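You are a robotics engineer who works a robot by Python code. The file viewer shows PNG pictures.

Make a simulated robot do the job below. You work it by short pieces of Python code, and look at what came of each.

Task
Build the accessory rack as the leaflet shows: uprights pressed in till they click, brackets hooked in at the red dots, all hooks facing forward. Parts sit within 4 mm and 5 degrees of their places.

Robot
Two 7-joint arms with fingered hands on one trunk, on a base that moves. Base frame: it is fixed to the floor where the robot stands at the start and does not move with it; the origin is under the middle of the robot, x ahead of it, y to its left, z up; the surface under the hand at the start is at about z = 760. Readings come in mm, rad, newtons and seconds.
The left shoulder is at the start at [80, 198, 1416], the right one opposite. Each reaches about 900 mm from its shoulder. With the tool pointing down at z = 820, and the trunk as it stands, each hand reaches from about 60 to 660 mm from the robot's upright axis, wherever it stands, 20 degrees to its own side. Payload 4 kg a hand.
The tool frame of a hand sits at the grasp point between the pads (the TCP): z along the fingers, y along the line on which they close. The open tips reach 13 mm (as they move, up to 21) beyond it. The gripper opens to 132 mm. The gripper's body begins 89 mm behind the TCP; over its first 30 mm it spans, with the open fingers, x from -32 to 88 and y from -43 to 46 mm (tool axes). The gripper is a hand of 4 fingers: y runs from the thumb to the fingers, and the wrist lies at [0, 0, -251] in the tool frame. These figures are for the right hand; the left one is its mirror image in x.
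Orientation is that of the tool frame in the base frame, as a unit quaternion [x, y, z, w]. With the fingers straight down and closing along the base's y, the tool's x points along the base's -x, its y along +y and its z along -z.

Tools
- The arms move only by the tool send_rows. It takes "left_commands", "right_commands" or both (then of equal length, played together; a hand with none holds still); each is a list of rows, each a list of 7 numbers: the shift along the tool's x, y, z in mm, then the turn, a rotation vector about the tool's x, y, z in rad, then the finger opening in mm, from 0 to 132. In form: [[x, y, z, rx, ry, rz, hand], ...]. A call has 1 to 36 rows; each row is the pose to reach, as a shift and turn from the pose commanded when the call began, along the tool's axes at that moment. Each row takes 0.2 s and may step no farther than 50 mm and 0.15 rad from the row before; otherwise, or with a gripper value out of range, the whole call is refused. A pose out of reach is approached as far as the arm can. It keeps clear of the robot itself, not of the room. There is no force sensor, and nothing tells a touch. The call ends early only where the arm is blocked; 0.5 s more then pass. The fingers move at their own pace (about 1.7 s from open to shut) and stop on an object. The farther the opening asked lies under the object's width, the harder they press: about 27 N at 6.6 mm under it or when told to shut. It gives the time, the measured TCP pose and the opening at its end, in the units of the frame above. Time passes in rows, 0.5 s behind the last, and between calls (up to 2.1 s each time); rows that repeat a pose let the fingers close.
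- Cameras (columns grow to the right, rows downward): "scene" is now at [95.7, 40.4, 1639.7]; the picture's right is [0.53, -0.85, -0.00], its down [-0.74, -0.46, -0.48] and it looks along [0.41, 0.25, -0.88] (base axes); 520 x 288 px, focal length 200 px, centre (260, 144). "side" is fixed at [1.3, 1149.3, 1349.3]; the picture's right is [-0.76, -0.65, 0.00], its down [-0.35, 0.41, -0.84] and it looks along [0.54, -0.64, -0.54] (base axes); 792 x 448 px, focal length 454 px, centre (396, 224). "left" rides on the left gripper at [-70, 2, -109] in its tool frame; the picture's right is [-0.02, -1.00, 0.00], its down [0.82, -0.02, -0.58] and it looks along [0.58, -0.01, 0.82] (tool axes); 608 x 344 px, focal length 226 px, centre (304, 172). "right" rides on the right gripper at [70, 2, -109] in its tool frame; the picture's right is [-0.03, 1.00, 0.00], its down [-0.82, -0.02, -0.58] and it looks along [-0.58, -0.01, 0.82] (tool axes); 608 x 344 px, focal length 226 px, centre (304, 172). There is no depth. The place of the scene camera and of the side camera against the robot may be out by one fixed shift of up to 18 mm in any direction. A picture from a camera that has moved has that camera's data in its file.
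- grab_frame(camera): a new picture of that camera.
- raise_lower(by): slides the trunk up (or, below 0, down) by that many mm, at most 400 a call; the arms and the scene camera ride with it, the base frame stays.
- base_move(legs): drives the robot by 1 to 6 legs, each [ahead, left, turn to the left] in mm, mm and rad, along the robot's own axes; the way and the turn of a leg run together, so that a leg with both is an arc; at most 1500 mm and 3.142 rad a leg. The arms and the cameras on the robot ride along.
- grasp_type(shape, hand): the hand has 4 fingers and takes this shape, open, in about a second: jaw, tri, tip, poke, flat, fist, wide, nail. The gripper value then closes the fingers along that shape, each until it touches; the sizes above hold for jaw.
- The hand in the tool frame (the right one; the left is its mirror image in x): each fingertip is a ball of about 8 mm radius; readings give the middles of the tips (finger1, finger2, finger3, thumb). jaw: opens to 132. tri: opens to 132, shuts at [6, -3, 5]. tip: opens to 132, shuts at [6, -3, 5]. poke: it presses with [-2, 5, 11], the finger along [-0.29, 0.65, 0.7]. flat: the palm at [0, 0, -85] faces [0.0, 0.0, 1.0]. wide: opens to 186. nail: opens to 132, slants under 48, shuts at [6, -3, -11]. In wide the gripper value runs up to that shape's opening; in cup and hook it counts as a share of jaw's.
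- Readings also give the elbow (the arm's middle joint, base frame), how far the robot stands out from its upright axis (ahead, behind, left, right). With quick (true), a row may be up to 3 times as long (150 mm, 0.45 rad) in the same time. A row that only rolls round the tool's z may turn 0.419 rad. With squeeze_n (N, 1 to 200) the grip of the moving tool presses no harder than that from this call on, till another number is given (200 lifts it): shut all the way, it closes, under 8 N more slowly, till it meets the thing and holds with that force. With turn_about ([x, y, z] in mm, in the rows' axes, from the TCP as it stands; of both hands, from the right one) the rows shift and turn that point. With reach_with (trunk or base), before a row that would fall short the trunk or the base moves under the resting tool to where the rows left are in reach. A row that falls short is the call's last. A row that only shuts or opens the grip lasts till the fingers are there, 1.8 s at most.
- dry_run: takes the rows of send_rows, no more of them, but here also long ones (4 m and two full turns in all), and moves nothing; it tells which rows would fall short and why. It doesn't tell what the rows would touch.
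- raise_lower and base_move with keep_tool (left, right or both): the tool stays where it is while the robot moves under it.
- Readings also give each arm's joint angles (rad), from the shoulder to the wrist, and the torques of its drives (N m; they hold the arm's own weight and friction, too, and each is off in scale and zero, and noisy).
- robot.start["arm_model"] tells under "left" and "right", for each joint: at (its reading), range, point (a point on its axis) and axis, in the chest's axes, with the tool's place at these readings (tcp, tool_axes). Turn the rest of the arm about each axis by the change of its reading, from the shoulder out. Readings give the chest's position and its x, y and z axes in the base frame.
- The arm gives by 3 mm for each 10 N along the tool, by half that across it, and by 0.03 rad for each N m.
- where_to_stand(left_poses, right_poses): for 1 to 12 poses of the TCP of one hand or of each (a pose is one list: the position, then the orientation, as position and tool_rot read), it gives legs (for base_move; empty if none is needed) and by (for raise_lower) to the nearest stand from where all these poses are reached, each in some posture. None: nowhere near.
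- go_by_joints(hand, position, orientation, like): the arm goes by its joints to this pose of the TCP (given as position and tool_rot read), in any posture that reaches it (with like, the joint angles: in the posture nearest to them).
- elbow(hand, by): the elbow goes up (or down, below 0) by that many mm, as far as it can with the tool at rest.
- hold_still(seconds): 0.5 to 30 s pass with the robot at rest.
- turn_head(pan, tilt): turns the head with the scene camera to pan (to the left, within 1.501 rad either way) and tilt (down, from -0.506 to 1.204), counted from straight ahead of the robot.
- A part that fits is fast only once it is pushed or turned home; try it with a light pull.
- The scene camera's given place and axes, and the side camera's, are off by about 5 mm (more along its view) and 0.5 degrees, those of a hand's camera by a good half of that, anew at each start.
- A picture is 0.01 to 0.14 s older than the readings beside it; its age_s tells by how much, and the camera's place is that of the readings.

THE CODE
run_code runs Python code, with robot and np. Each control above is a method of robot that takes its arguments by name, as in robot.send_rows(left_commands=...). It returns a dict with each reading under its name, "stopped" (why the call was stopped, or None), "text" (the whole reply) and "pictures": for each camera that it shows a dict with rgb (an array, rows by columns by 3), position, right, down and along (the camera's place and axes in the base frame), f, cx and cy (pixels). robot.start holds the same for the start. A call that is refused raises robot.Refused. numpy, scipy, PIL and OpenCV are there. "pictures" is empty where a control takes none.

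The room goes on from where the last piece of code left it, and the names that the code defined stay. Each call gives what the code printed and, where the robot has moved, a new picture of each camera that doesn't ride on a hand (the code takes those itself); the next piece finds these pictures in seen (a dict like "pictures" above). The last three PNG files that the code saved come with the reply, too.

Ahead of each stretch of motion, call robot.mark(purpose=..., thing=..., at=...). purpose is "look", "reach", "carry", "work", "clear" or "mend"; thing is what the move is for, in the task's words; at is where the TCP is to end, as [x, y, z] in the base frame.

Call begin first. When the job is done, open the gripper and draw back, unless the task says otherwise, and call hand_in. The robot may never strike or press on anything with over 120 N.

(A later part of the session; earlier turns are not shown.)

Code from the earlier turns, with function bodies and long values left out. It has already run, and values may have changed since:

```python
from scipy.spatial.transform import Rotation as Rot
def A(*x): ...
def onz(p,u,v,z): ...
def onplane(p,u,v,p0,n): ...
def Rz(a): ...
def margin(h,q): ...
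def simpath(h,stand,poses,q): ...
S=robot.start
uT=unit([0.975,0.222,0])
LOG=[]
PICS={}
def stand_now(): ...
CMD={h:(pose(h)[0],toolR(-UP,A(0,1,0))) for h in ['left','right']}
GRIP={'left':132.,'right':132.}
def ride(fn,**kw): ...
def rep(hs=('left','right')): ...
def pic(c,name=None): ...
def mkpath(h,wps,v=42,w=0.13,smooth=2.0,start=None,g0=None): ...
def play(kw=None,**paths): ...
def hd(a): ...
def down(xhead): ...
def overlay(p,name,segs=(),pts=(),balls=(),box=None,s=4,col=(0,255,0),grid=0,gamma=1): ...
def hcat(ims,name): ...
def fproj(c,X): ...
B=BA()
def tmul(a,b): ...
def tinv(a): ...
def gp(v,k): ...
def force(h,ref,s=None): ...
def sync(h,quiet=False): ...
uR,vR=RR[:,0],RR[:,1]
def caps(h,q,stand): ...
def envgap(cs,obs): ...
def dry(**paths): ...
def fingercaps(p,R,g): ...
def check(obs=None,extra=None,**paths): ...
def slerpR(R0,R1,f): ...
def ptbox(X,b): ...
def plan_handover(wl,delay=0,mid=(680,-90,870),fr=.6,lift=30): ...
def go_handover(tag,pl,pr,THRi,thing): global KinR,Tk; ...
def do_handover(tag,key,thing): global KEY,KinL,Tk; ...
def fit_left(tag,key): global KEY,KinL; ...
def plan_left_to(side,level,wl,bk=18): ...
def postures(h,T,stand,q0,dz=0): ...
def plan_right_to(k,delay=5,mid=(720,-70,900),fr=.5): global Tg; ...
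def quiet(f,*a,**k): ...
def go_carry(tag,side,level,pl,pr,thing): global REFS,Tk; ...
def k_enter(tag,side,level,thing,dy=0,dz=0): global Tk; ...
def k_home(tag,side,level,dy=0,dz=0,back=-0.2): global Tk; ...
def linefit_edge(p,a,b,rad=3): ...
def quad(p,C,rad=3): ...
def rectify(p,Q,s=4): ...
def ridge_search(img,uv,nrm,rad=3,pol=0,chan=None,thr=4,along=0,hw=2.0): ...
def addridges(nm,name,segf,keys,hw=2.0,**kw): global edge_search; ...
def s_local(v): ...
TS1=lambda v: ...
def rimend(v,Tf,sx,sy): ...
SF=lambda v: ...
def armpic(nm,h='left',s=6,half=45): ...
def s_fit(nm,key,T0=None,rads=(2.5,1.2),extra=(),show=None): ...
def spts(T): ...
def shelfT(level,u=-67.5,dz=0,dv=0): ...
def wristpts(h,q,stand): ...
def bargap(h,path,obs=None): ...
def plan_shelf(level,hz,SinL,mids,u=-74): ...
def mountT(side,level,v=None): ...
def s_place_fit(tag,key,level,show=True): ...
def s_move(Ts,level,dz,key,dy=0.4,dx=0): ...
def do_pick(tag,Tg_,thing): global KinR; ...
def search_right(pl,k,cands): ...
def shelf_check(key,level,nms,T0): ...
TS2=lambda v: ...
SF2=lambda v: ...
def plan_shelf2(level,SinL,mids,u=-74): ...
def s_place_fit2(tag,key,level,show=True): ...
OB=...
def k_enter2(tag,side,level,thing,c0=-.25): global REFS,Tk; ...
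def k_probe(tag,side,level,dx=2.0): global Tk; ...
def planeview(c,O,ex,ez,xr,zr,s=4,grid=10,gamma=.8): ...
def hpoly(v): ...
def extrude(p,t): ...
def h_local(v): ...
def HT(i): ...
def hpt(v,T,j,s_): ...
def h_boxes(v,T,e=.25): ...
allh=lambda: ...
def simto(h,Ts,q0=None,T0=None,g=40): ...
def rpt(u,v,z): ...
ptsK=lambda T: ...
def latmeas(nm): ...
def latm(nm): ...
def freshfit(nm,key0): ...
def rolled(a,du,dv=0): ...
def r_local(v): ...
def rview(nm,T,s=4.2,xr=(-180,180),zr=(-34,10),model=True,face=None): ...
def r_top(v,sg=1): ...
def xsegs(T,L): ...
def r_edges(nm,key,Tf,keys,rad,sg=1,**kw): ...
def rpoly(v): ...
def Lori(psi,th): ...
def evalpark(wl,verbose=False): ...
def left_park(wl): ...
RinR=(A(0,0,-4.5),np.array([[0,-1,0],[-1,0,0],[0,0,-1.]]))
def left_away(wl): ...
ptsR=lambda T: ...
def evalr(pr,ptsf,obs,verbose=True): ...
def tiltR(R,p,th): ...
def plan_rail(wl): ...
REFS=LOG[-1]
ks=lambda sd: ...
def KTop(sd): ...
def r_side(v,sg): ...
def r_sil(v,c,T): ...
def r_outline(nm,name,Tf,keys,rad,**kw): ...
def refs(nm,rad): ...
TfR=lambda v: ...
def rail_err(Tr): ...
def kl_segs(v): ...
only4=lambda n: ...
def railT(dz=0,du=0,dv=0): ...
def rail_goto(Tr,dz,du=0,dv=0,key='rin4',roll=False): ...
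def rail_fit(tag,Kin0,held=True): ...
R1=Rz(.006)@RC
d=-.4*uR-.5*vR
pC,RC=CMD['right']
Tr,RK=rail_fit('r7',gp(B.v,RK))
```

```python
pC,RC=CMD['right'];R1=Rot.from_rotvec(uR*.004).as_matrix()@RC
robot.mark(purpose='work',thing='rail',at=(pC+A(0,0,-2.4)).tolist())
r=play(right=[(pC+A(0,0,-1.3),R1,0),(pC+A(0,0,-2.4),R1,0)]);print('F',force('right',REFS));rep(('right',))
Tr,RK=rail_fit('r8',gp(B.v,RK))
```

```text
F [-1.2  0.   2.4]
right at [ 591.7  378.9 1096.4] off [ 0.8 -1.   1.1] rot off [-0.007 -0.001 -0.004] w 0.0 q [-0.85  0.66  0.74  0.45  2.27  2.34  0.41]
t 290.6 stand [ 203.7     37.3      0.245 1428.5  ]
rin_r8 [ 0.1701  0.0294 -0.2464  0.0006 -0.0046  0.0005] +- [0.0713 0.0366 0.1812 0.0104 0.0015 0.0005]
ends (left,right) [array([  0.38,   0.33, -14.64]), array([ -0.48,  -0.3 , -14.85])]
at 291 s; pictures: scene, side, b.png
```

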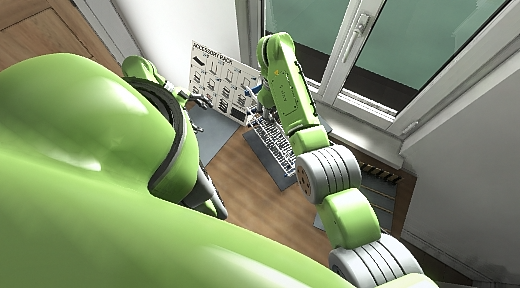

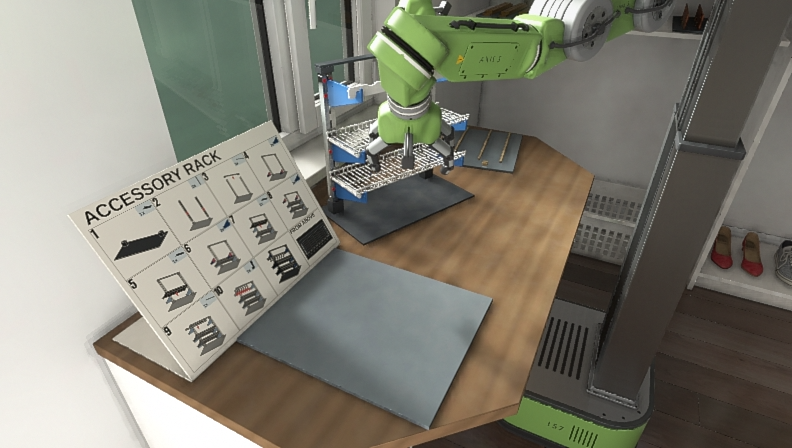

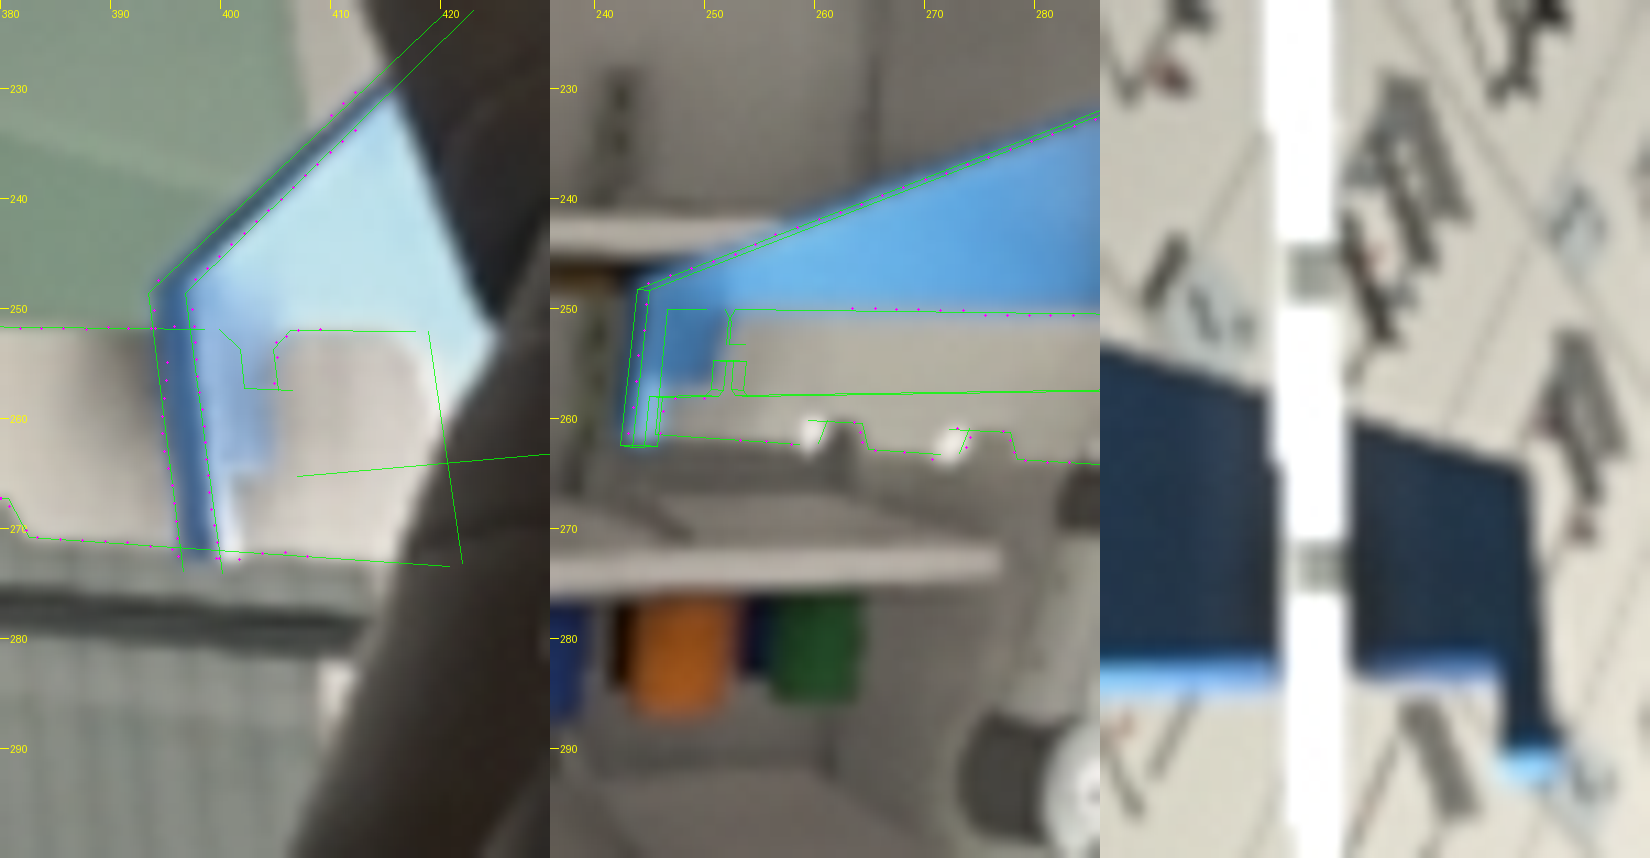

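```python
B.pr('hdim','hrow',*['dH%d'%i for i in range(7)])
print(hpoly(B.v))
RAILW=Tr;print(Tr)
st=stand_now();q0=A(S['right_joint angles'])
Rh=down(.384-np.pi/2);Rk=down(-.195-np.pi/2)
for i in(-.48,.5,1.5,3.5,5.5):
    T=HT(3)(B.v);p=T[0]+T[1][:,1]*37.5*(i-3)+A(0,0,1)
    o=simto('right',[(rpt(-170,-150,1060),Rk),(p+A(0,0,80),Rh),(p,Rh),(p,Rh)],q0,CMD['right']);q=o[-1][0];print('pick',i,p.round(),q.round(2),np.round(o[-1][1:],2),margin('right',q).round(2))
for v_ in(96,57,-19,-95):
    p=rpt(-113.5,v_,1101)
    o=simto('right',[(p+A(0,0,15),Rk),(p,Rk)],q0,CMD['right']);q=o[-1][0];print('place',v_,p.round(),q.round(2),np.round(o[-1][1:],2),margin('right',q).round(2))
```

```text
hdim [12.9407  9.8992  2.5    48.521  18.9112 15.6788 12.    ] +- 
hrow [879.714   -9.9682 824.8121   0.3838  37.4646] +- 
dH0 [-0.0959 -0.047  -0.0066  0.0024 -0.0217 -0.0041] +- 
dH1 [0. 0. 0. 0. 0. 0.] +- 
dH2 [0. 0. 0. 0. 0. 0.] +- 
dH3 [-0.0157  0.1738 -0.0325 -0.0015 -0.0124 -0.0013] +- 
dH4 [0. 0. 0. 0. 0. 0.] +- 
dH5 [ 0.2859  0.2188  0.0549  0.0073 -0.0066  0.0158] +- 
dH6 [-0.1452 -0.3467 -0.0188  0.0019 -0.0143  0.0079] +- 
[[  4.95    0.   ]
 [ -4.95    0.   ]
 [ -4.95  -46.021]
 [-21.361 -46.021]
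 [-21.361 -32.842]
 [-23.861 -32.842]
 [-23.861 -48.521]
 [ -2.45  -48.521]
 [ -2.45   -2.5  ]
 [  2.45   -2.5  ]
 [  2.45  -12.   ]
 [  4.95  -12.   ]]
(array([ 591.004,  377.231, 1101.117]), array([[ 0.981,  0.194, -0.006],
       [-0.194,  0.981,  0.002],
       [ 0.007, -0.001,  1.   ]]))
pick -0.48 [ 928. -131.  826.] [ 0.24  0.83 -0.08  0.58  2.71  1.55 -0.8 ] [45.49  0.04] [1.63 1.34 0.37 0.54 0.15 1.31 2.2 ]
pick 0.5 [915. -97. 826.] [ 0.18  1.12 -0.26  0.23  2.81  1.26 -0.65] [40.56  0.03] [1.69 1.05 0.19 0.19 0.05 1.6  2.35]
pick 1.5 [901. -62. 826.] [ 0.12  1.09 -0.25  0.25  2.8   1.27 -0.6 ] [33.27  0.03] [1.75 1.07 0.2  0.22 0.06 1.59 2.4 ]
pick 3.5 [873.   8. 826.] [-0.01  0.91 -0.15  0.44  2.74  1.42 -0.52] [20.11  0.02] [1.86 1.25 0.3  0.41 0.12 1.44 2.48]
pick 5.5 [845.  77. 826.] [-0.15  0.97 -0.19  0.38  2.76  1.36 -0.38] [20.1   0.01] [1.72 1.2  0.27 0.34 0.1  1.5  2.63]
place 96 [ 610.  472. 1101.] [-0.89  1.61 -0.32  0.17  2.64  1.73  0.83] [26.03  0.05] [0.98 0.55 0.13 0.14 0.22 1.13 2.17]
place 57 [ 603.  434. 1101.] [-0.88  1.15  0.2   0.33  2.45  2.06  0.62] [0.02 0.  ] [0.99 1.02 0.65 0.3  0.42 0.8  2.38]
place -19 [ 588.  359. 1101.] [-0.84  0.54  0.87  0.48  2.22  2.41  0.36] [0.04 0.  ] [1.02 1.63 0.79 0.44 0.64 0.45 2.64]
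place -95 [ 573.  285. 1101.] [-0.8   0.11  1.28  0.57  2.09  2.58  0.19] [0. 0.] [1.07 1.27 0.38 0.54 0.77 0.28 2.81]
at 291 s; pictures: none, as the robot has not moved
```

```python
def P7(p,R): return list(map(float,p))+Rot.from_matrix(R).as_quat().tolist()
T=HT(3)(B.v);hp=lambda i:T[0]+T[1][:,1]*37.5*(i-3)+A(0,0,1)
for i in(.5,3.5,5.5):
    r=dry(right=[(rpt(-170,-150,1060),Rk,30),(hp(i)+A(0,0,80),Rh,30),(hp(i),Rh,30)])
r=dry(right=[(rpt(-113.5,96,1101),Rk,30)])
poses=[P7(hp(i),Rh) for i in(.5,5.5)]+[P7(rpt(-113.5,v_,z),Rk) for v_,z in((96,1101),(-95,1101),(-95,1125))]
w=robot.where_to_stand(right_poses=poses);print(w['text'][:600])
print({k:v for k,v in S.items() if 'left' not in k and 'right' not in k and k not in('text','pictures')})
print(OB[-3:],uT)
```

```text
dry 3 rows: right hand would fall short: row 3 (row 3: the arm is stretched; short by 69.0 mm and 0.0 rad; the last pose is in reach with the trunk moved by -100.0 mm; with reach_with the robot looks for a place from which the rows are in reach)
dry 3 rows: right hand would fall short: row 3 (row 3: the arm is stretched; short by 20.0 mm and 0.0 rad; the last pose is in reach with the trunk moved by -150.0 mm; with reach_with the robot looks for a place from which the rows are in reach)
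dry 3 rows: right hand would fall short: row 3 (row 3: the arm is stretched; short by 16.0 mm and 0.0 rad; the last pose is in reach with the trunk moved by -150.0 mm; with reach_with the robot looks for a place from which the rows are in reach)
dry 1 rows: right hand would fall short: row 1 (row 1: the arm is stretched; short by 30.0 mm and 0.0 rad; no clear posture reaches the last pose from here; it does with the base 71.0 mm ahead and 71.0 to the left; it does with the tool turned by [0.506, -0.105, 0.0] rad about the base axes; with reach_with the robot looks for a place from which the rows are in reach)
legs: None
by: None
{'stopped': None, 'time_s': 290.6, 'robot x, y, heading': [199.8, 33.4, 0.245], 'stands out': [518.0, 275.0, 679.0, 290.0], 'chest position': [203.7, 37.3, 1428.5], 'chest axes': [[0.9701, 0.2426, -0.0017], [-0.2426, 0.9701, -0.0025], [0.0011, 0.0029, 1.0]], 'head pan, tilt': [0.555, 1.068]}
[(array([0., 0., 0.]), array([[ 0.975, -0.223,  0.   ],
       [ 0.223,  0.975,  0.   ],
       [ 0.   ,  0.   ,  1.   ]]), (290, -400, 700), (1100, 900, 790)), (array([0., 0., 0.]), array([[ 0.975, -0.223,  0.   ],
       [ 0.223,  0.975,  0.   ],
       [ 0.   ,  0.   ,  1.   ]]), (925, -400, 700), (1100, 900, 830)), (array([0., 0., 0.]), array([[ 0.975, -0.223,  0.   ],
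       [ 0.223,  0.975,  0.   ],
       [ 0.   ,  0.   ,  1.   ]]), (990, -900, 700), (1100, 900, 2000))] [0.975 0.222 0.   ]
at 291 s; pictures: scene, side
```

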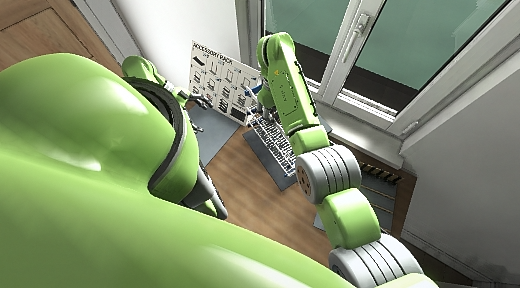

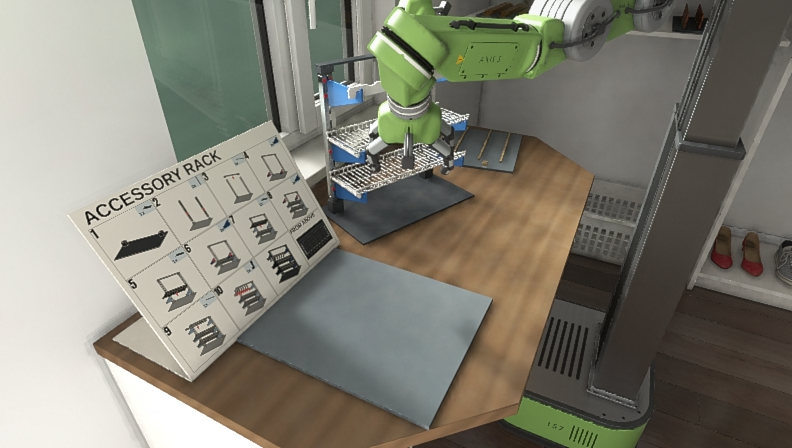

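```python
print({k:v for k,v in robot.start.items() if k in('stands out','robot x, y, heading','chest position')})
print([ (l.get('time_s'),l['robot x, y, heading'],l['stands out']) for l in LOG if 'robot x, y, heading' in l][::12])
print([k for k in PICS if k.endswith(('_scene','_side'))][:60])
a=overlay(B.cam('start_side'),None,box=(450,150,792,448),s=3,gamma=.6,grid=50);b=overlay(B.cam('r4_side'),None,box=(450,150,792,448),s=3,gamma=.6,grid=50)
hcat([a,b],'a.png')
overlay(B.cam('start_scene'),'b.png',s=3,gamma=.6,grid=50)
```

```text
{'robot x, y, heading': [-1.1, 4.2, 0.003], 'stands out': [464.0, 275.0, 356.0, 348.0], 'chest position': [1.5, 0.5, 1415.7]}
[(7.2, [179.2, 124.8, 0.244], [464.0, 275.0, 538.0, 275.0]), (31.0, [199.8, 33.4, 0.245], [515.0, 275.0, 277.0, 287.0]), (54.6, [199.9, 33.5, 0.245], [645.0, 275.0, 491.0, 286.0]), (82.2, [199.9, 33.4, 0.245], [629.0, 275.0, 275.0, 313.0]), (110.3, [199.8, 33.4, 0.245], [563.0, 275.0, 470.0, 275.0]), (136.5, [199.8, 33.4, 0.245], [601.0, 275.0, 287.0, 275.0]), (169.6, [199.8, 33.4, 0.245], [481.0, 275.0, 291.0, 338.0]), (200.4, [199.8, 33.4, 0.245], [613.0, 275.0, 287.0, 293.0]), (224.8, [199.8, 33.4, 0.245], [614.0, 275.0, 284.0, 293.0]), (249.6, [199.8, 33.4, 0.245], [628.0, 275.0, 472.0, 378.0]), (273.8, [199.8, 33.4, 0.245], [517.0, 275.0, 295.0, 282.0])]
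['start_side', 'start_scene', 'a_scene', 'a_side', 'b_side', 'b_scene', 'c_side', 'c_scene', 'd_side', 'g_side', 'g_scene', 'h_side', 'i_side', 'j_side', 'k_side', 'l_side', 'm_side', 'n_side', 'q_side', 'r_side', 's_side', 't_side', 't_scene', 'v_side', 'w_side', 'x_side', 'x_scene', 'y_side', 'z_side', 'aa_side', 'ab_side', 'ac_side', 'ad_side', 'af_side', 'ag_side', 'ah_side', 'ai_side', 'c2_scene', 'c2_side', 'k1a_side', 'k1c_side', 'k1c_scene', 'k1e_side', 'k1f_side', 'k1i_side', 'k1j_side', 'k2f_side', 'k2j_side', 's1a_side', 's1a_scene', 's1b_side', 's1c_side', 's1c_scene', 's1d_side', 's1e_side', 's1f_side', 'k3f_side', 'k3j_side', 'k4f_side', 'k4g2_side']
at 291 s; pictures: b.png
```

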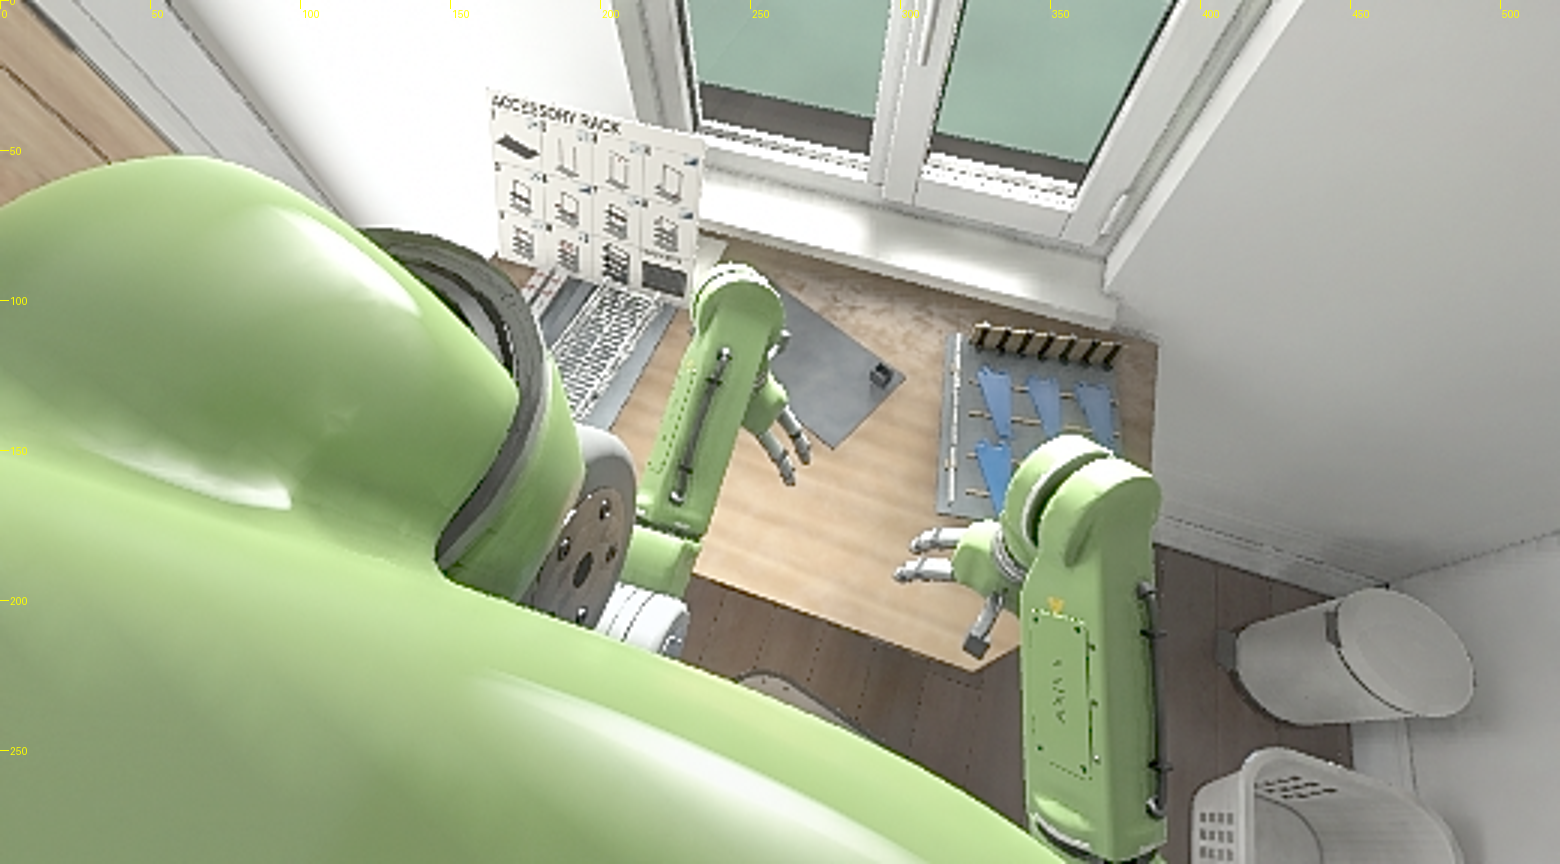

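```python
def basesegs(x,y,h,z,r=275):
    P=[A(x,y,z)+Rz(h)@A(a,b,0) for a,b in[(r,r),(r,-r),(-r,-r),(-r,r)]];return [(P[i],P[(i+1)%4]) for i in range(4)]
vT=A(-uT[1],uT[0],0)
a=overlay(B.cam('start_side'),None,box=(450,150,792,448),s=2.4,gamma=.5,grid=50,segs=basesegs(-1,4,0,200));b=overlay(B.cam('r4_side'),None,box=(450,150,792,448),s=2.4,gamma=.5,grid=50,segs=basesegs(200,33,.245,200)+[(uT*290+vT*-300+A(0,0,760),uT*290+vT*800+A(0,0,760),(255,0,0))])
hcat([a,b],'c.png')
overlay(B.cam('start_side'),'d.png',s=2,gamma=.5,grid=50)
c=B.cam('r4_side')
for uv in[(594,176),(517,413),(420,447),(94,344)]:
    p=onz(c,*uv,760);print(uv,p.round(),(p@uT).round(),(p@vT).round())
```

```text
(594, 176) [ 317. -121.  760.] 282.0 -189.0
(517, 413) [121. 720. 760.] 278.0 675.0
(420, 447) [197. 853. 760.] 382.0 788.0
(94, 344) [ 735. 1066.  760.] 953.0 877.0
at 291 s; pictures: c.png, d.png
```

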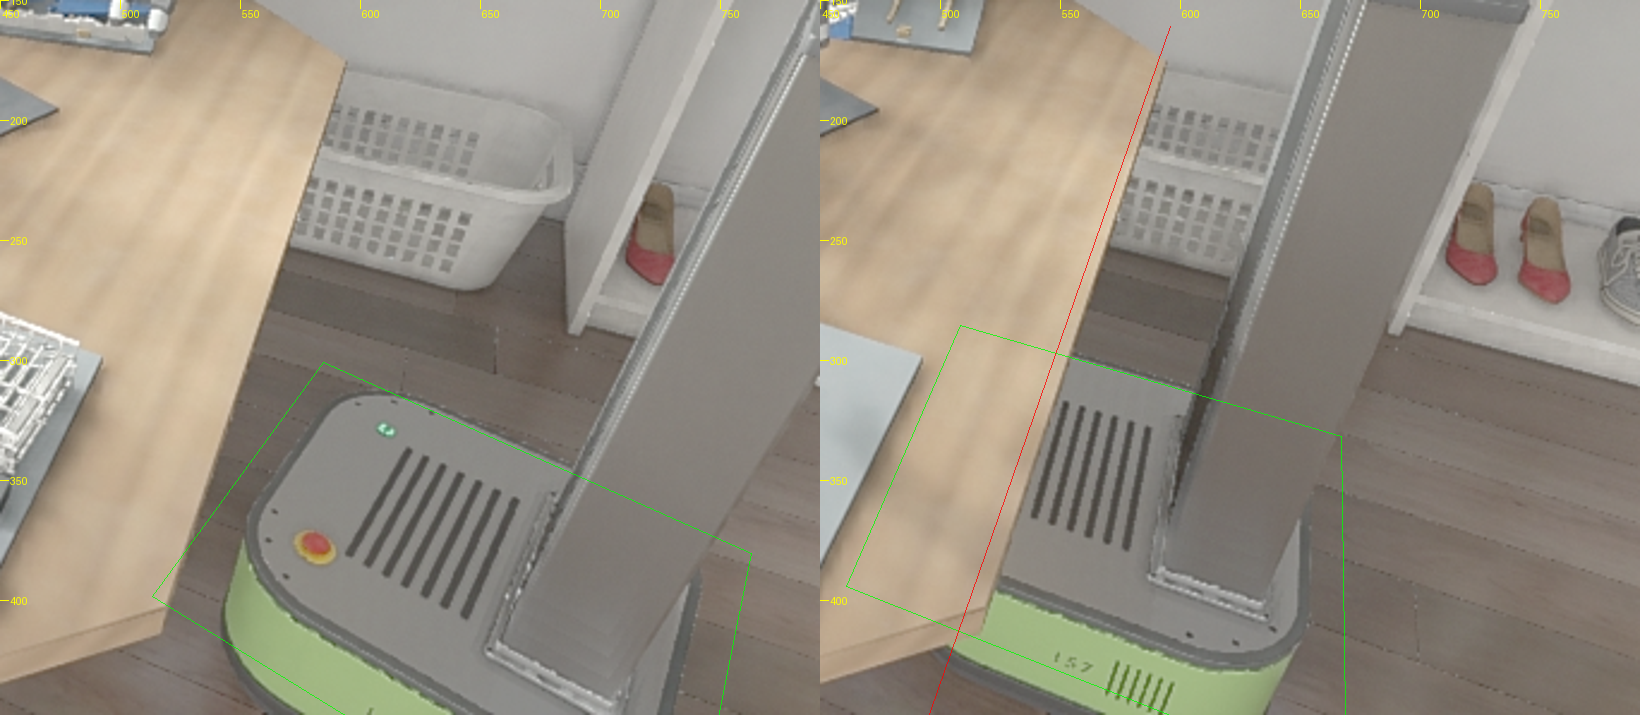

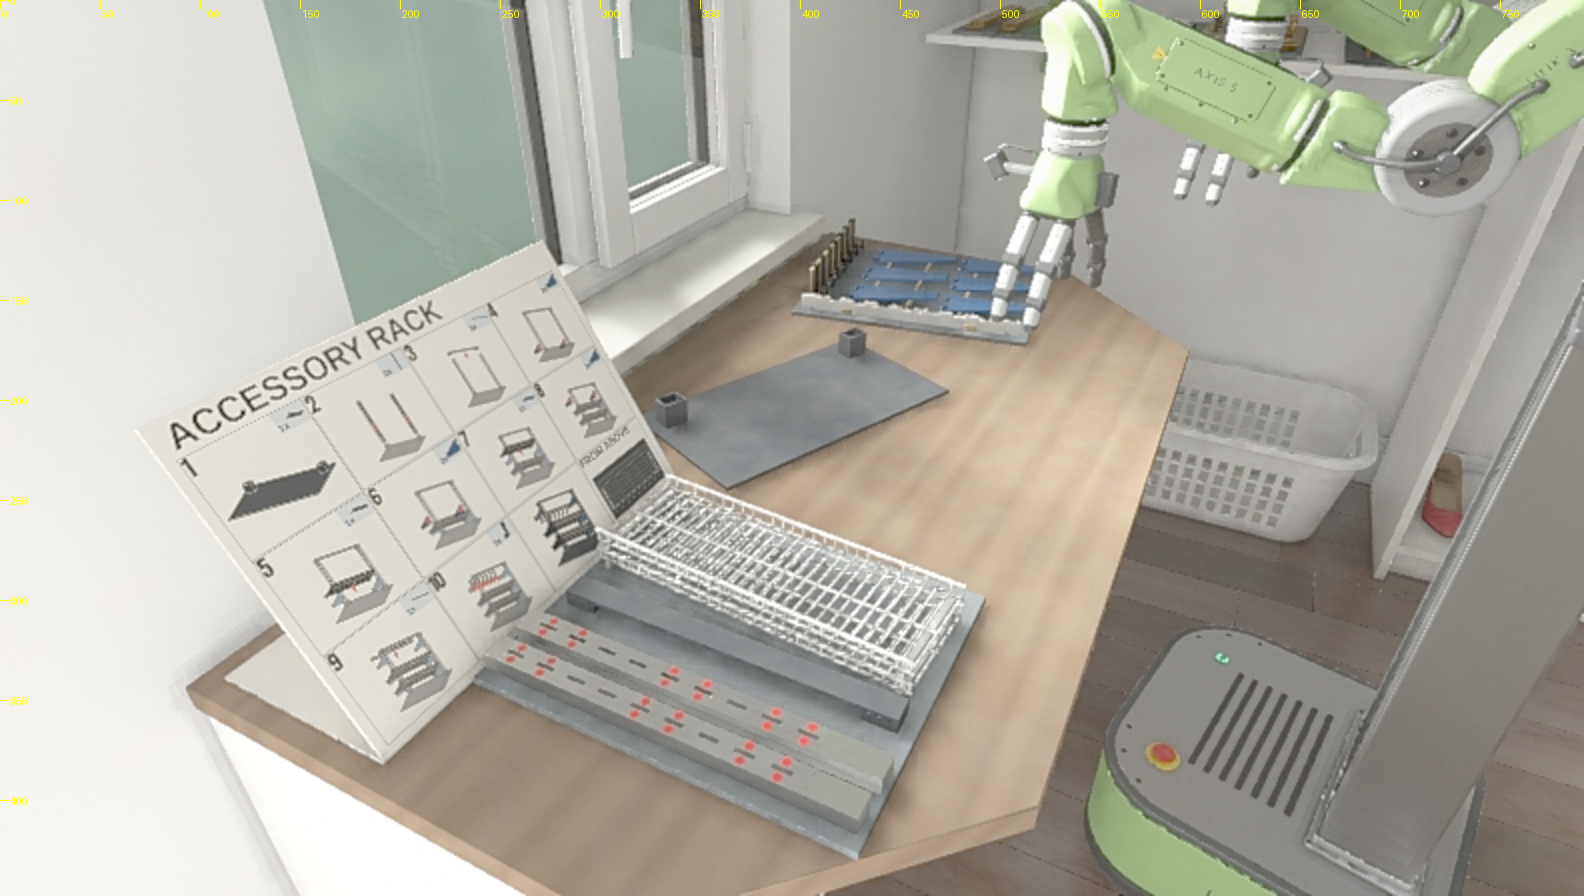

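```python
def simst(h,stand,Ts,q0,T0):
    p=mkpath(h,[dict(p=T[0],R=T[1]) for T in Ts],start=T0,g0=30,smooth=1);return simpath(h,stand,[(a,b) for a,b,c in p],q0)
def try_stand(fw,lf,dh,z):
    s0=stand_now();stand=(s0[0]+fw*np.cos(.245)-lf*np.sin(.245),s0[1]+fw*np.sin(.245)+lf*np.cos(.245),.245+dh,z);out=[]
    qs=simst('right',stand,[CMD['right']]*3,q0,CMD['right'])[-1][0]
    for i in(.5,5.5):
        o=simst('right',stand,[(rpt(-170,-150,1040),Rk),(hp(i)+A(0,0,60),Rh),(hp(i),Rh),(hp(i),Rh)],qs,CMD['right']);q=o[-1][0]
        # spare reach
        Ts=[(hp(i)+hd(.25)*d,Rh) for d in np.arange(0,90,5)];o2=simpath('right',stand,Ts,q);sp=next((5*k for k,x in enumerate(o2) if x[1]>1),90)
        out.append(('pick',i,round(o[-1][1]),sp,round(float(q[3]),2),round(float(q[4]),2)))
    for v_,zz in((96,1101),(-95,1101),(-95,1118)):
        p=rpt(-113.5,v_,zz);o=simst('right',stand,[(p,Rk),(p,Rk)],qs,CMD['right']);q=o[-1][0];out.append((v_,round(o[-1][1]),round(float(q[3]),2),round(float(q[5]),2)))
    print((fw,lf,dh,z),out)
for a in[(60,0,0,1428),(75,0,0,1428),(90,0,0,1428),(75,0,0,1405),(60,0,.1,1428),(60,-20,.15,1428),(70,-20,.1,1415),(40,-20,.25,1428)]: try_stand(*a)
overlay(B.cam('r4_side'),'c.png',box=(380,390,620,448),s=6,gamma=.5,grid=20)
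```

```text
(60, 0, 0, 1428) [('pick', 0.5, 0, 20, 0.28, 2.73), ('pick', 5.5, 0, 50, 0.42, 2.69), (96, 0, 0.33, 2.05), (-95, 0, 0.65, 2.66), (-95, 0, 0.6, 2.7)]
(75, 0, 0, 1428) [('pick', 0.5, 0, 35, 0.33, 2.71), ('pick', 5.5, 0, 65, 0.47, 2.67), (96, 0, 0.37, 2.12), (-95, 0, 0.68, 2.68), (-95, 0, 0.62, 2.72)]
(90, 0, 0, 1428) [('pick', 0.5, 0, 50, 0.38, 2.69), ('pick', 5.5, 0, 80, 0.52, 2.66), (96, 0, 0.4, 2.18), (-95, 0, 0.7, 2.69), (-95, 0, 0.64, 2.73)]
(75, 0, 0, 1405) [('pick', 0.5, 0, 50, 0.35, 2.68), ('pick', 5.5, 0, 80, 0.49, 2.64), (96, 0, 0.37, 2.2), (-95, 0, 0.59, 2.73), (-95, 0, 0.54, 2.79)]
(60, 0, 0.1, 1428) [('pick', 0.5, 0, 35, 0.34, 2.71), ('pick', 5.5, 0, 70, 0.49, 2.67), (96, 0, 0.4, 2.19), (-95, 0, 0.69, 2.69), (-95, 0, 0.63, 2.73)]
(60, -20, 0.15, 1428) [('pick', 0.5, 0, 50, 0.38, 2.69), ('pick', 5.5, 0, 75, 0.52, 2.66), (96, 0, 0.38, 2.14), (-95, 0, 0.69, 2.68), (-95, 0, 0.63, 2.73)]
(70, -20, 0.1, 1415) [('pick', 0.5, 0, 60, 0.39, 2.67), ('pick', 5.5, 0, 85, 0.53, 2.64), (96, 0, 0.37, 2.16), (-95, 0, 0.63, 2.71), (-95, 0, 0.57, 2.75)]
(40, -20, 0.25, 1428) [('pick', 0.5, 0, 45, 0.36, 2.7), ('pick', 5.5, 0, 75, 0.51, 2.66), (96, 0, 0.4, 2.2), (-95, 0, 0.7, 2.69), (-95, 0, 0.64, 2.73)]
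at 291 s; pictures: c.png
```

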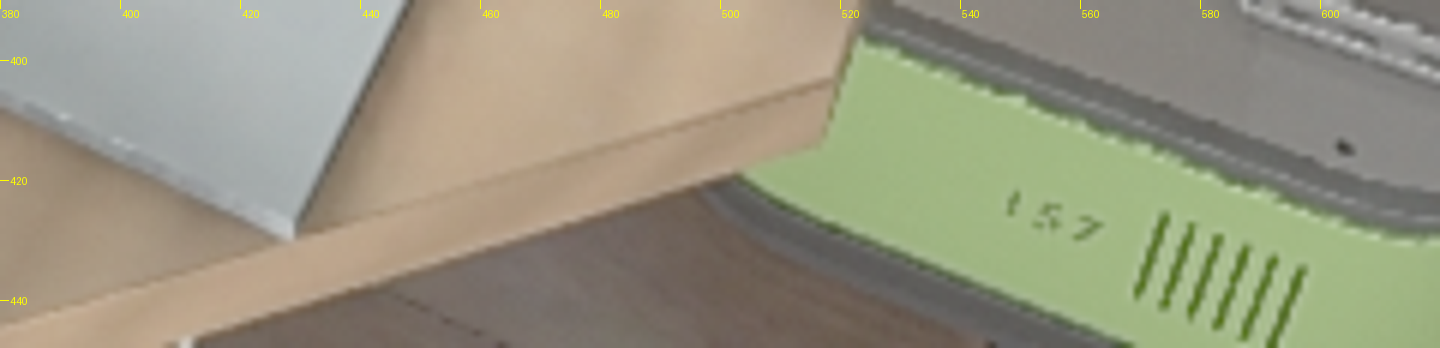

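```python
from scipy.optimize import least_squares
c0,c1=B.cam('start_side'),B.cam('r4_side')
f=lambda x:np.r_[fproj(c0,(A(-1.1,4.2,0)+Rz(.003)@x)[None]).ravel()-A(653,421),fproj(c1,(A(199.8,33.4,0)+Rz(.245)@x)[None]).ravel()-A(587.5,390)]
s=least_squares(f,A(-60,100,230));print('column foot front-left corner in robot frame',s.x.round(),s.fun.round(1))
# column front-left edge higher up
for uv in[(679,145),(692,3)]:
    p=onplane(c1,*uv,A(199.8,33.4,0)+Rz(.245)@A(0,s.x[1]-10,0),Rz(.245)@A(0,1,0));print(uv,(Rz(-.245)@(p-A(199.8,33.4,0))).round())
HinR=lambda x:(A(x,0,1.0),RinR[1])     # hook frame in the right tool frame (top of clip 4 mm above the ball middles)
print(tmul(HT(6)(B.v),tinv(HinR(18))))
b=OB[3];RAILBOX=(b[0],b[1],(-116,-168,310),(-111,168,334))
FW=75;Tpick=tmul((HT(6)(B.v)[0],Rz(.384)),tinv(HinR(18)));Thv=(Tpick[0]+A(0,0,45)-FW*hd(.245),Tpick[1])
p0,R0=CMD['right']
pr=[(p0,R0,24)]+mkpath('right',[dict(p=p0+A(0,0,32),v=20),dict(p=A(578,290,1135),R=slerpR(R0,Thv[1],.1)),dict(p=A(590,170,1115),R=slerpR(R0,Thv[1],.3)),dict(p=A(690,100,985),R=slerpR(R0,Thv[1],.7)),dict(p=Thv[0],R=Thv[1],g=26)],v=44,g0=24,smooth=1.6)
print([round(envgap(fingercaps(*x),OB[:-3]+[RAILBOX])) for x in pr]);o=check(OB,right=pr)
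```

```text
column foot front-left corner in robot frame [-55. 129. 242.] [-0.3  0.4  0.2 -0.5]
(679, 145) [-64. 119. 993.]
(692, 3) [  -9.  119. 1248.]
(array([830.743, 110.504, 825.826]), array([[ 0.382, -0.924,  0.013],
       [-0.924, -0.382,  0.007],
       [-0.002, -0.014, -1.   ]]))
[8, 8, 10, 18, 20, 17, 10, 4, 14, 14, 25, 43, 61, 73, 78, 45, 33]
{'arms': (139, 0), 'right': {'col': 63, 'env': 32, 'fing': (4, 7), 'm': 0.13, 'q6': 1.78, 'q': [-0.24, 0.2, 0.7, 0.58, 2.59, 1.78, -0.45]}}
dry 17 rows: every row is in reach
at 291 s; pictures: scene, side
```

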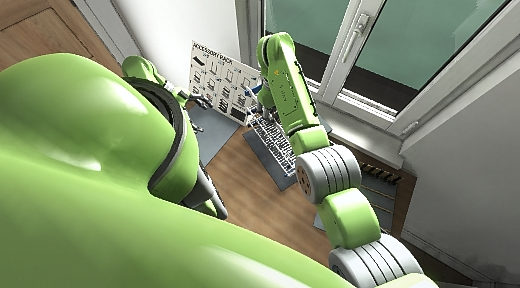

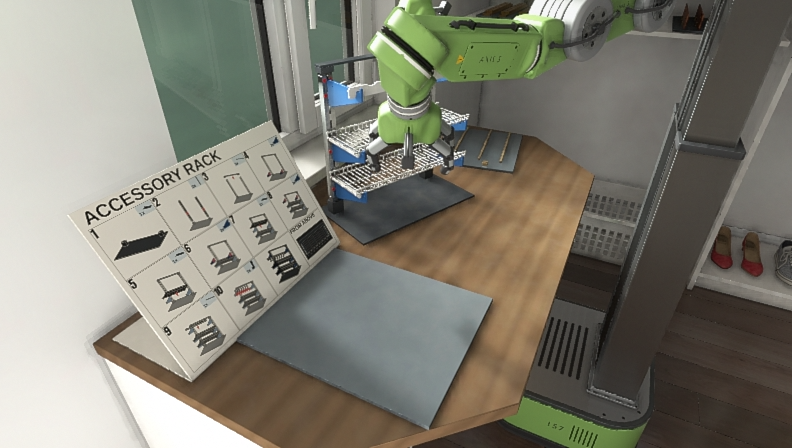

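```python
pr=[(p0,R0,24)]+mkpath('right',[dict(p=p0+A(0,0,34),v=20),dict(p=A(578,290,1137),R=slerpR(R0,Thv[1],.1)),dict(p=A(585,165,1132),R=tiltR(slerpR(R0,Thv[1],.3),A(585,165,0),.12)),dict(p=A(690,100,990),R=slerpR(R0,Thv[1],.7)),dict(p=Thv[0],R=Thv[1],g=26)],v=44,g0=24,smooth=1.6)
fg=[round(envgap(fingercaps(*x),OB[:-3]+[RAILBOX])) for x in pr];print(fg);o=check(OB,right=pr)
if o['ok'] and min(fg[3:])>=12:
    robot.mark(purpose='reach',thing='first hook',at=Tpick[0].tolist())
    r=play(right=pr);rep()
    for c in('right','left','scene'): pic(c,'h0_'+c)
    B.usepic('h0_left');B.usepic('h0_right')
    overlay(B.cam('h0_right'),'a.png',s=2.5,gamma=.7,segs=allh())
    overlay(B.cam('h0_left'),'b.png',segs=[tuple(x) for x in xsegs(RAILW,r_local(B.v))],box=(220,200,440,320),s=7,gamma=.9)
```

```text
[8, 8, 11, 20, 22, 21, 18, 17, 27, 22, 29, 45, 62, 73, 78, 46, 33]
{'arms': (139, 0), 'right': {'col': 63, 'env': 40, 'fing': (19, 6), 'm': 0.12, 'q6': 1.8, 'q': [-0.24, 0.2, 0.66, 0.62, 2.58, 1.8, -0.46]}}
dry 17 rows: every row is in reach
left at [ 427.9  590.5 1030.2] off [-2.1  0.5  0.2] rot off [-0.001  0.    -0.002] w 98.7 q [ 1.09 -0.01  1.26  0.45  1.84 -2.88 -2.38]
right at [758.2  93.3 871.5] off [0.1 0.9 0.7] rot off [-0.002 -0.003  0.   ] w 26.8 q [-0.25  0.18  0.72  0.6   2.57  1.81 -0.46]
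t 296.1 stand [ 205.1     35.7      0.245 1422.   ]
at 296 s; pictures: scene, side, a.png, b.png
```

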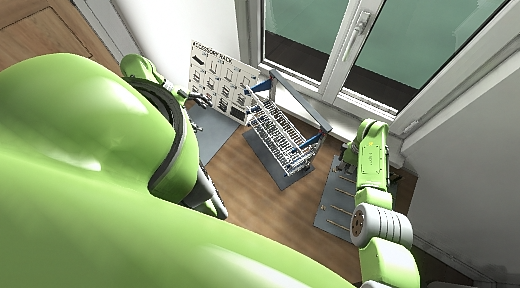

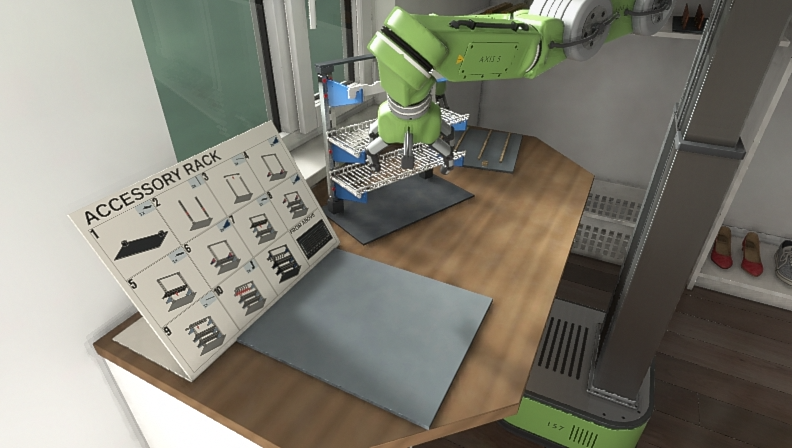

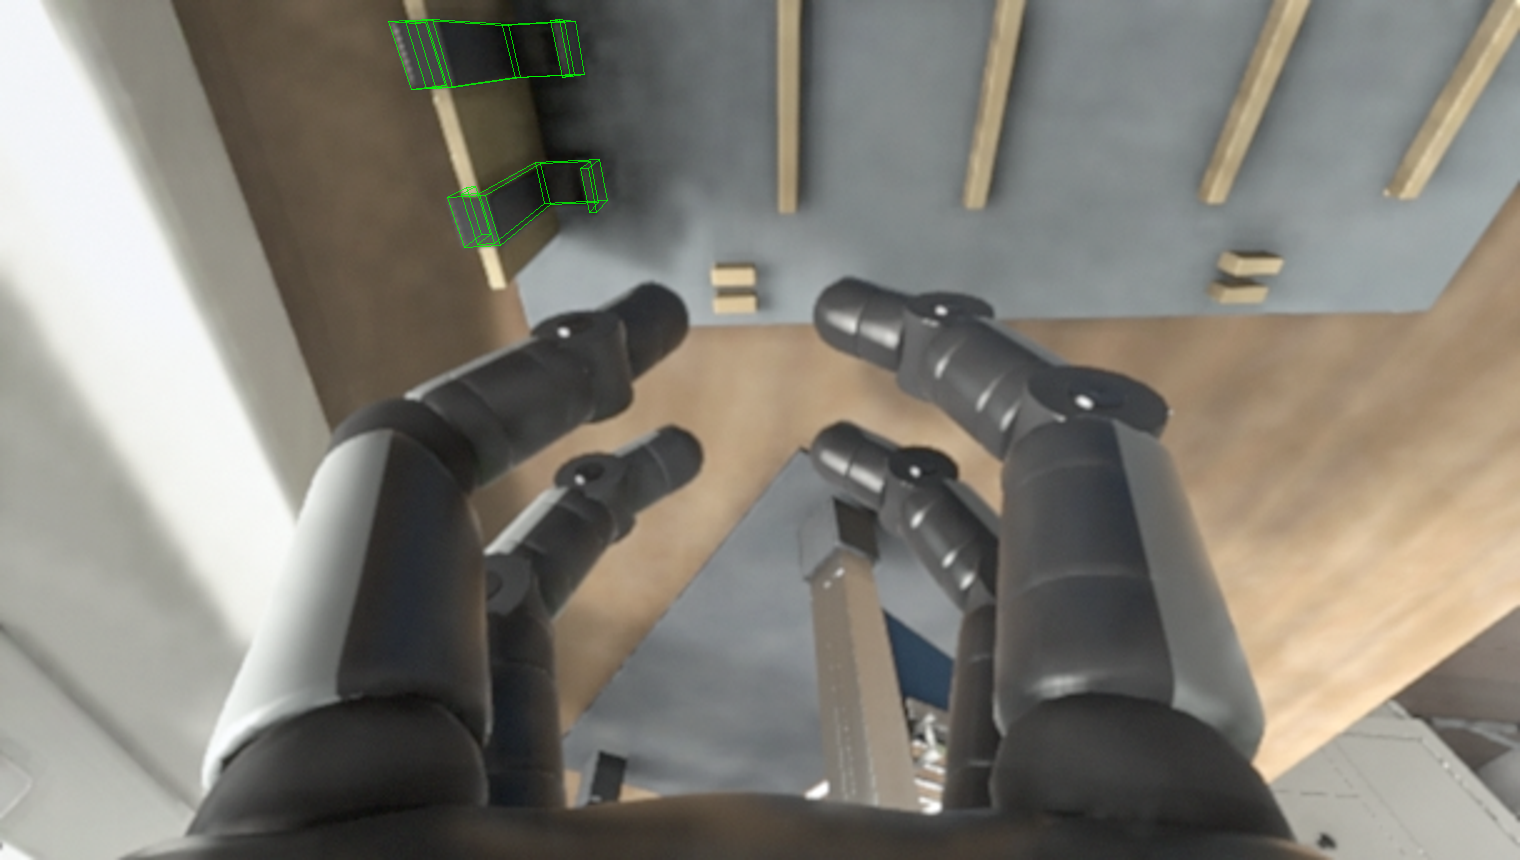

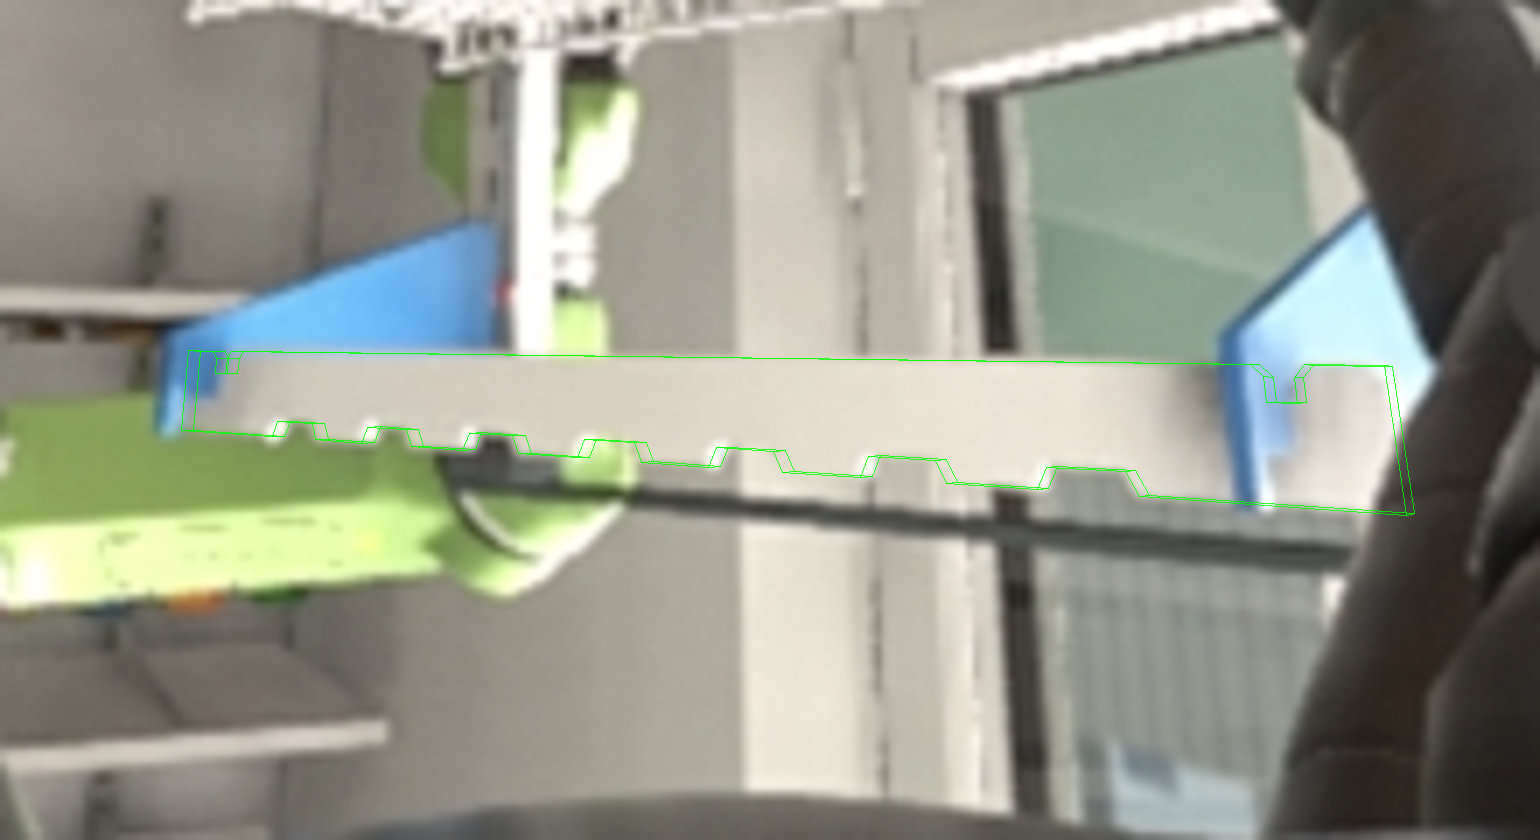

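```python
s0=stand_now()
for fw in(0,40,75,85):
    stand=(s0[0]+fw*np.cos(.245),s0[1]+fw*np.sin(.245),s0[2],s0[3]);o=[]
    for h in('left','right'):
        cs,p,R=caps(h,A(S[h+'_joint angles']),stand);o.append((round(envgap(cs,OB)),round(envgap(fingercaps(p,R,GRIP[h]),OB[:-3]+OB[-2:]))))
    print(fw,o)
```

```text
0 [(196, 128), (71, 34)]
40 [(168, 105), (79, 20)]
75 [(148, 95), (89, 19)]
85 [(142, 94), (91, 19)]
at 296 s; pictures: none, as the robot has not moved
```

```python
robot.mark(purpose='reach',thing='first hook',at=Tpick[0].tolist())
t0_=S['time_s'];r=ride(robot.base_move,legs=[[75,0,0]]);print(r['text'][:300]);print(r['time_s']-t0_,r['robot x, y, heading'])
rep();sync('left');sync('right')
for c in('right','left'): pic(c,'h1_'+c);B.usepic('h1_'+c)
overlay(B.cam('h1_right'),'a.png',s=4,gamma=.6,box=(180,0,420,260),segs=allh(),grid=20)
overlay(B.cam('h1_left'),'b.png',segs=[tuple(x) for x in xsegs(RAILW,r_local(B.v))],s=2.4,gamma=.9)
```

```text
STOPPED: stopped in leg 1: the robot was blocked (the scanner: something stands in the base's way); the commanded pose is now the measured one
time_s: 300.0
left_position: [491.3, 606.5, 1030.4]
left_tool_rot: [0.846, -0.436, 0.272, 0.139]
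left_gripper_width: 98.7
left_shape: jaw
left_fingertips: [[-18.1, 57.2, 5.5], [18.4, 57.9, 5.5], [18.9, -58.5, 6.2], [-18.1, -58.0, 4.7]]
left_joint angles: [1.093, -0.014, 1.26, 0.447, 1.84, -2.882, -2
3.8999999999999773 [262.9, 48.9, 0.241]
left at [ 491.3  606.5 1030.4] off [ 0.2 -0.2 -0.5] rot off [ 0.    -0.002 -0.001] w 98.7 q [ 1.09 -0.01  1.26  0.45  1.84 -2.88 -2.38]
right at [819.7 108.7 872.8] off [ 0.5 -0.4  1.1] rot off [-0.003 -0.005 -0.001] w 26.8 q [-0.25  0.18  0.72  0.6   2.57  1.81 -0.46]
t 300.0 stand [ 266.2     52.4      0.245 1422.9  ]
sync left [-0.4 -1.6 -0.6] [ 0.002 -0.003  0.001]
sync right [ 0.1 -1.   0.2] [-0.001 -0.004  0.001]
at 300 s; pictures: scene, side, a.png, b.png
```

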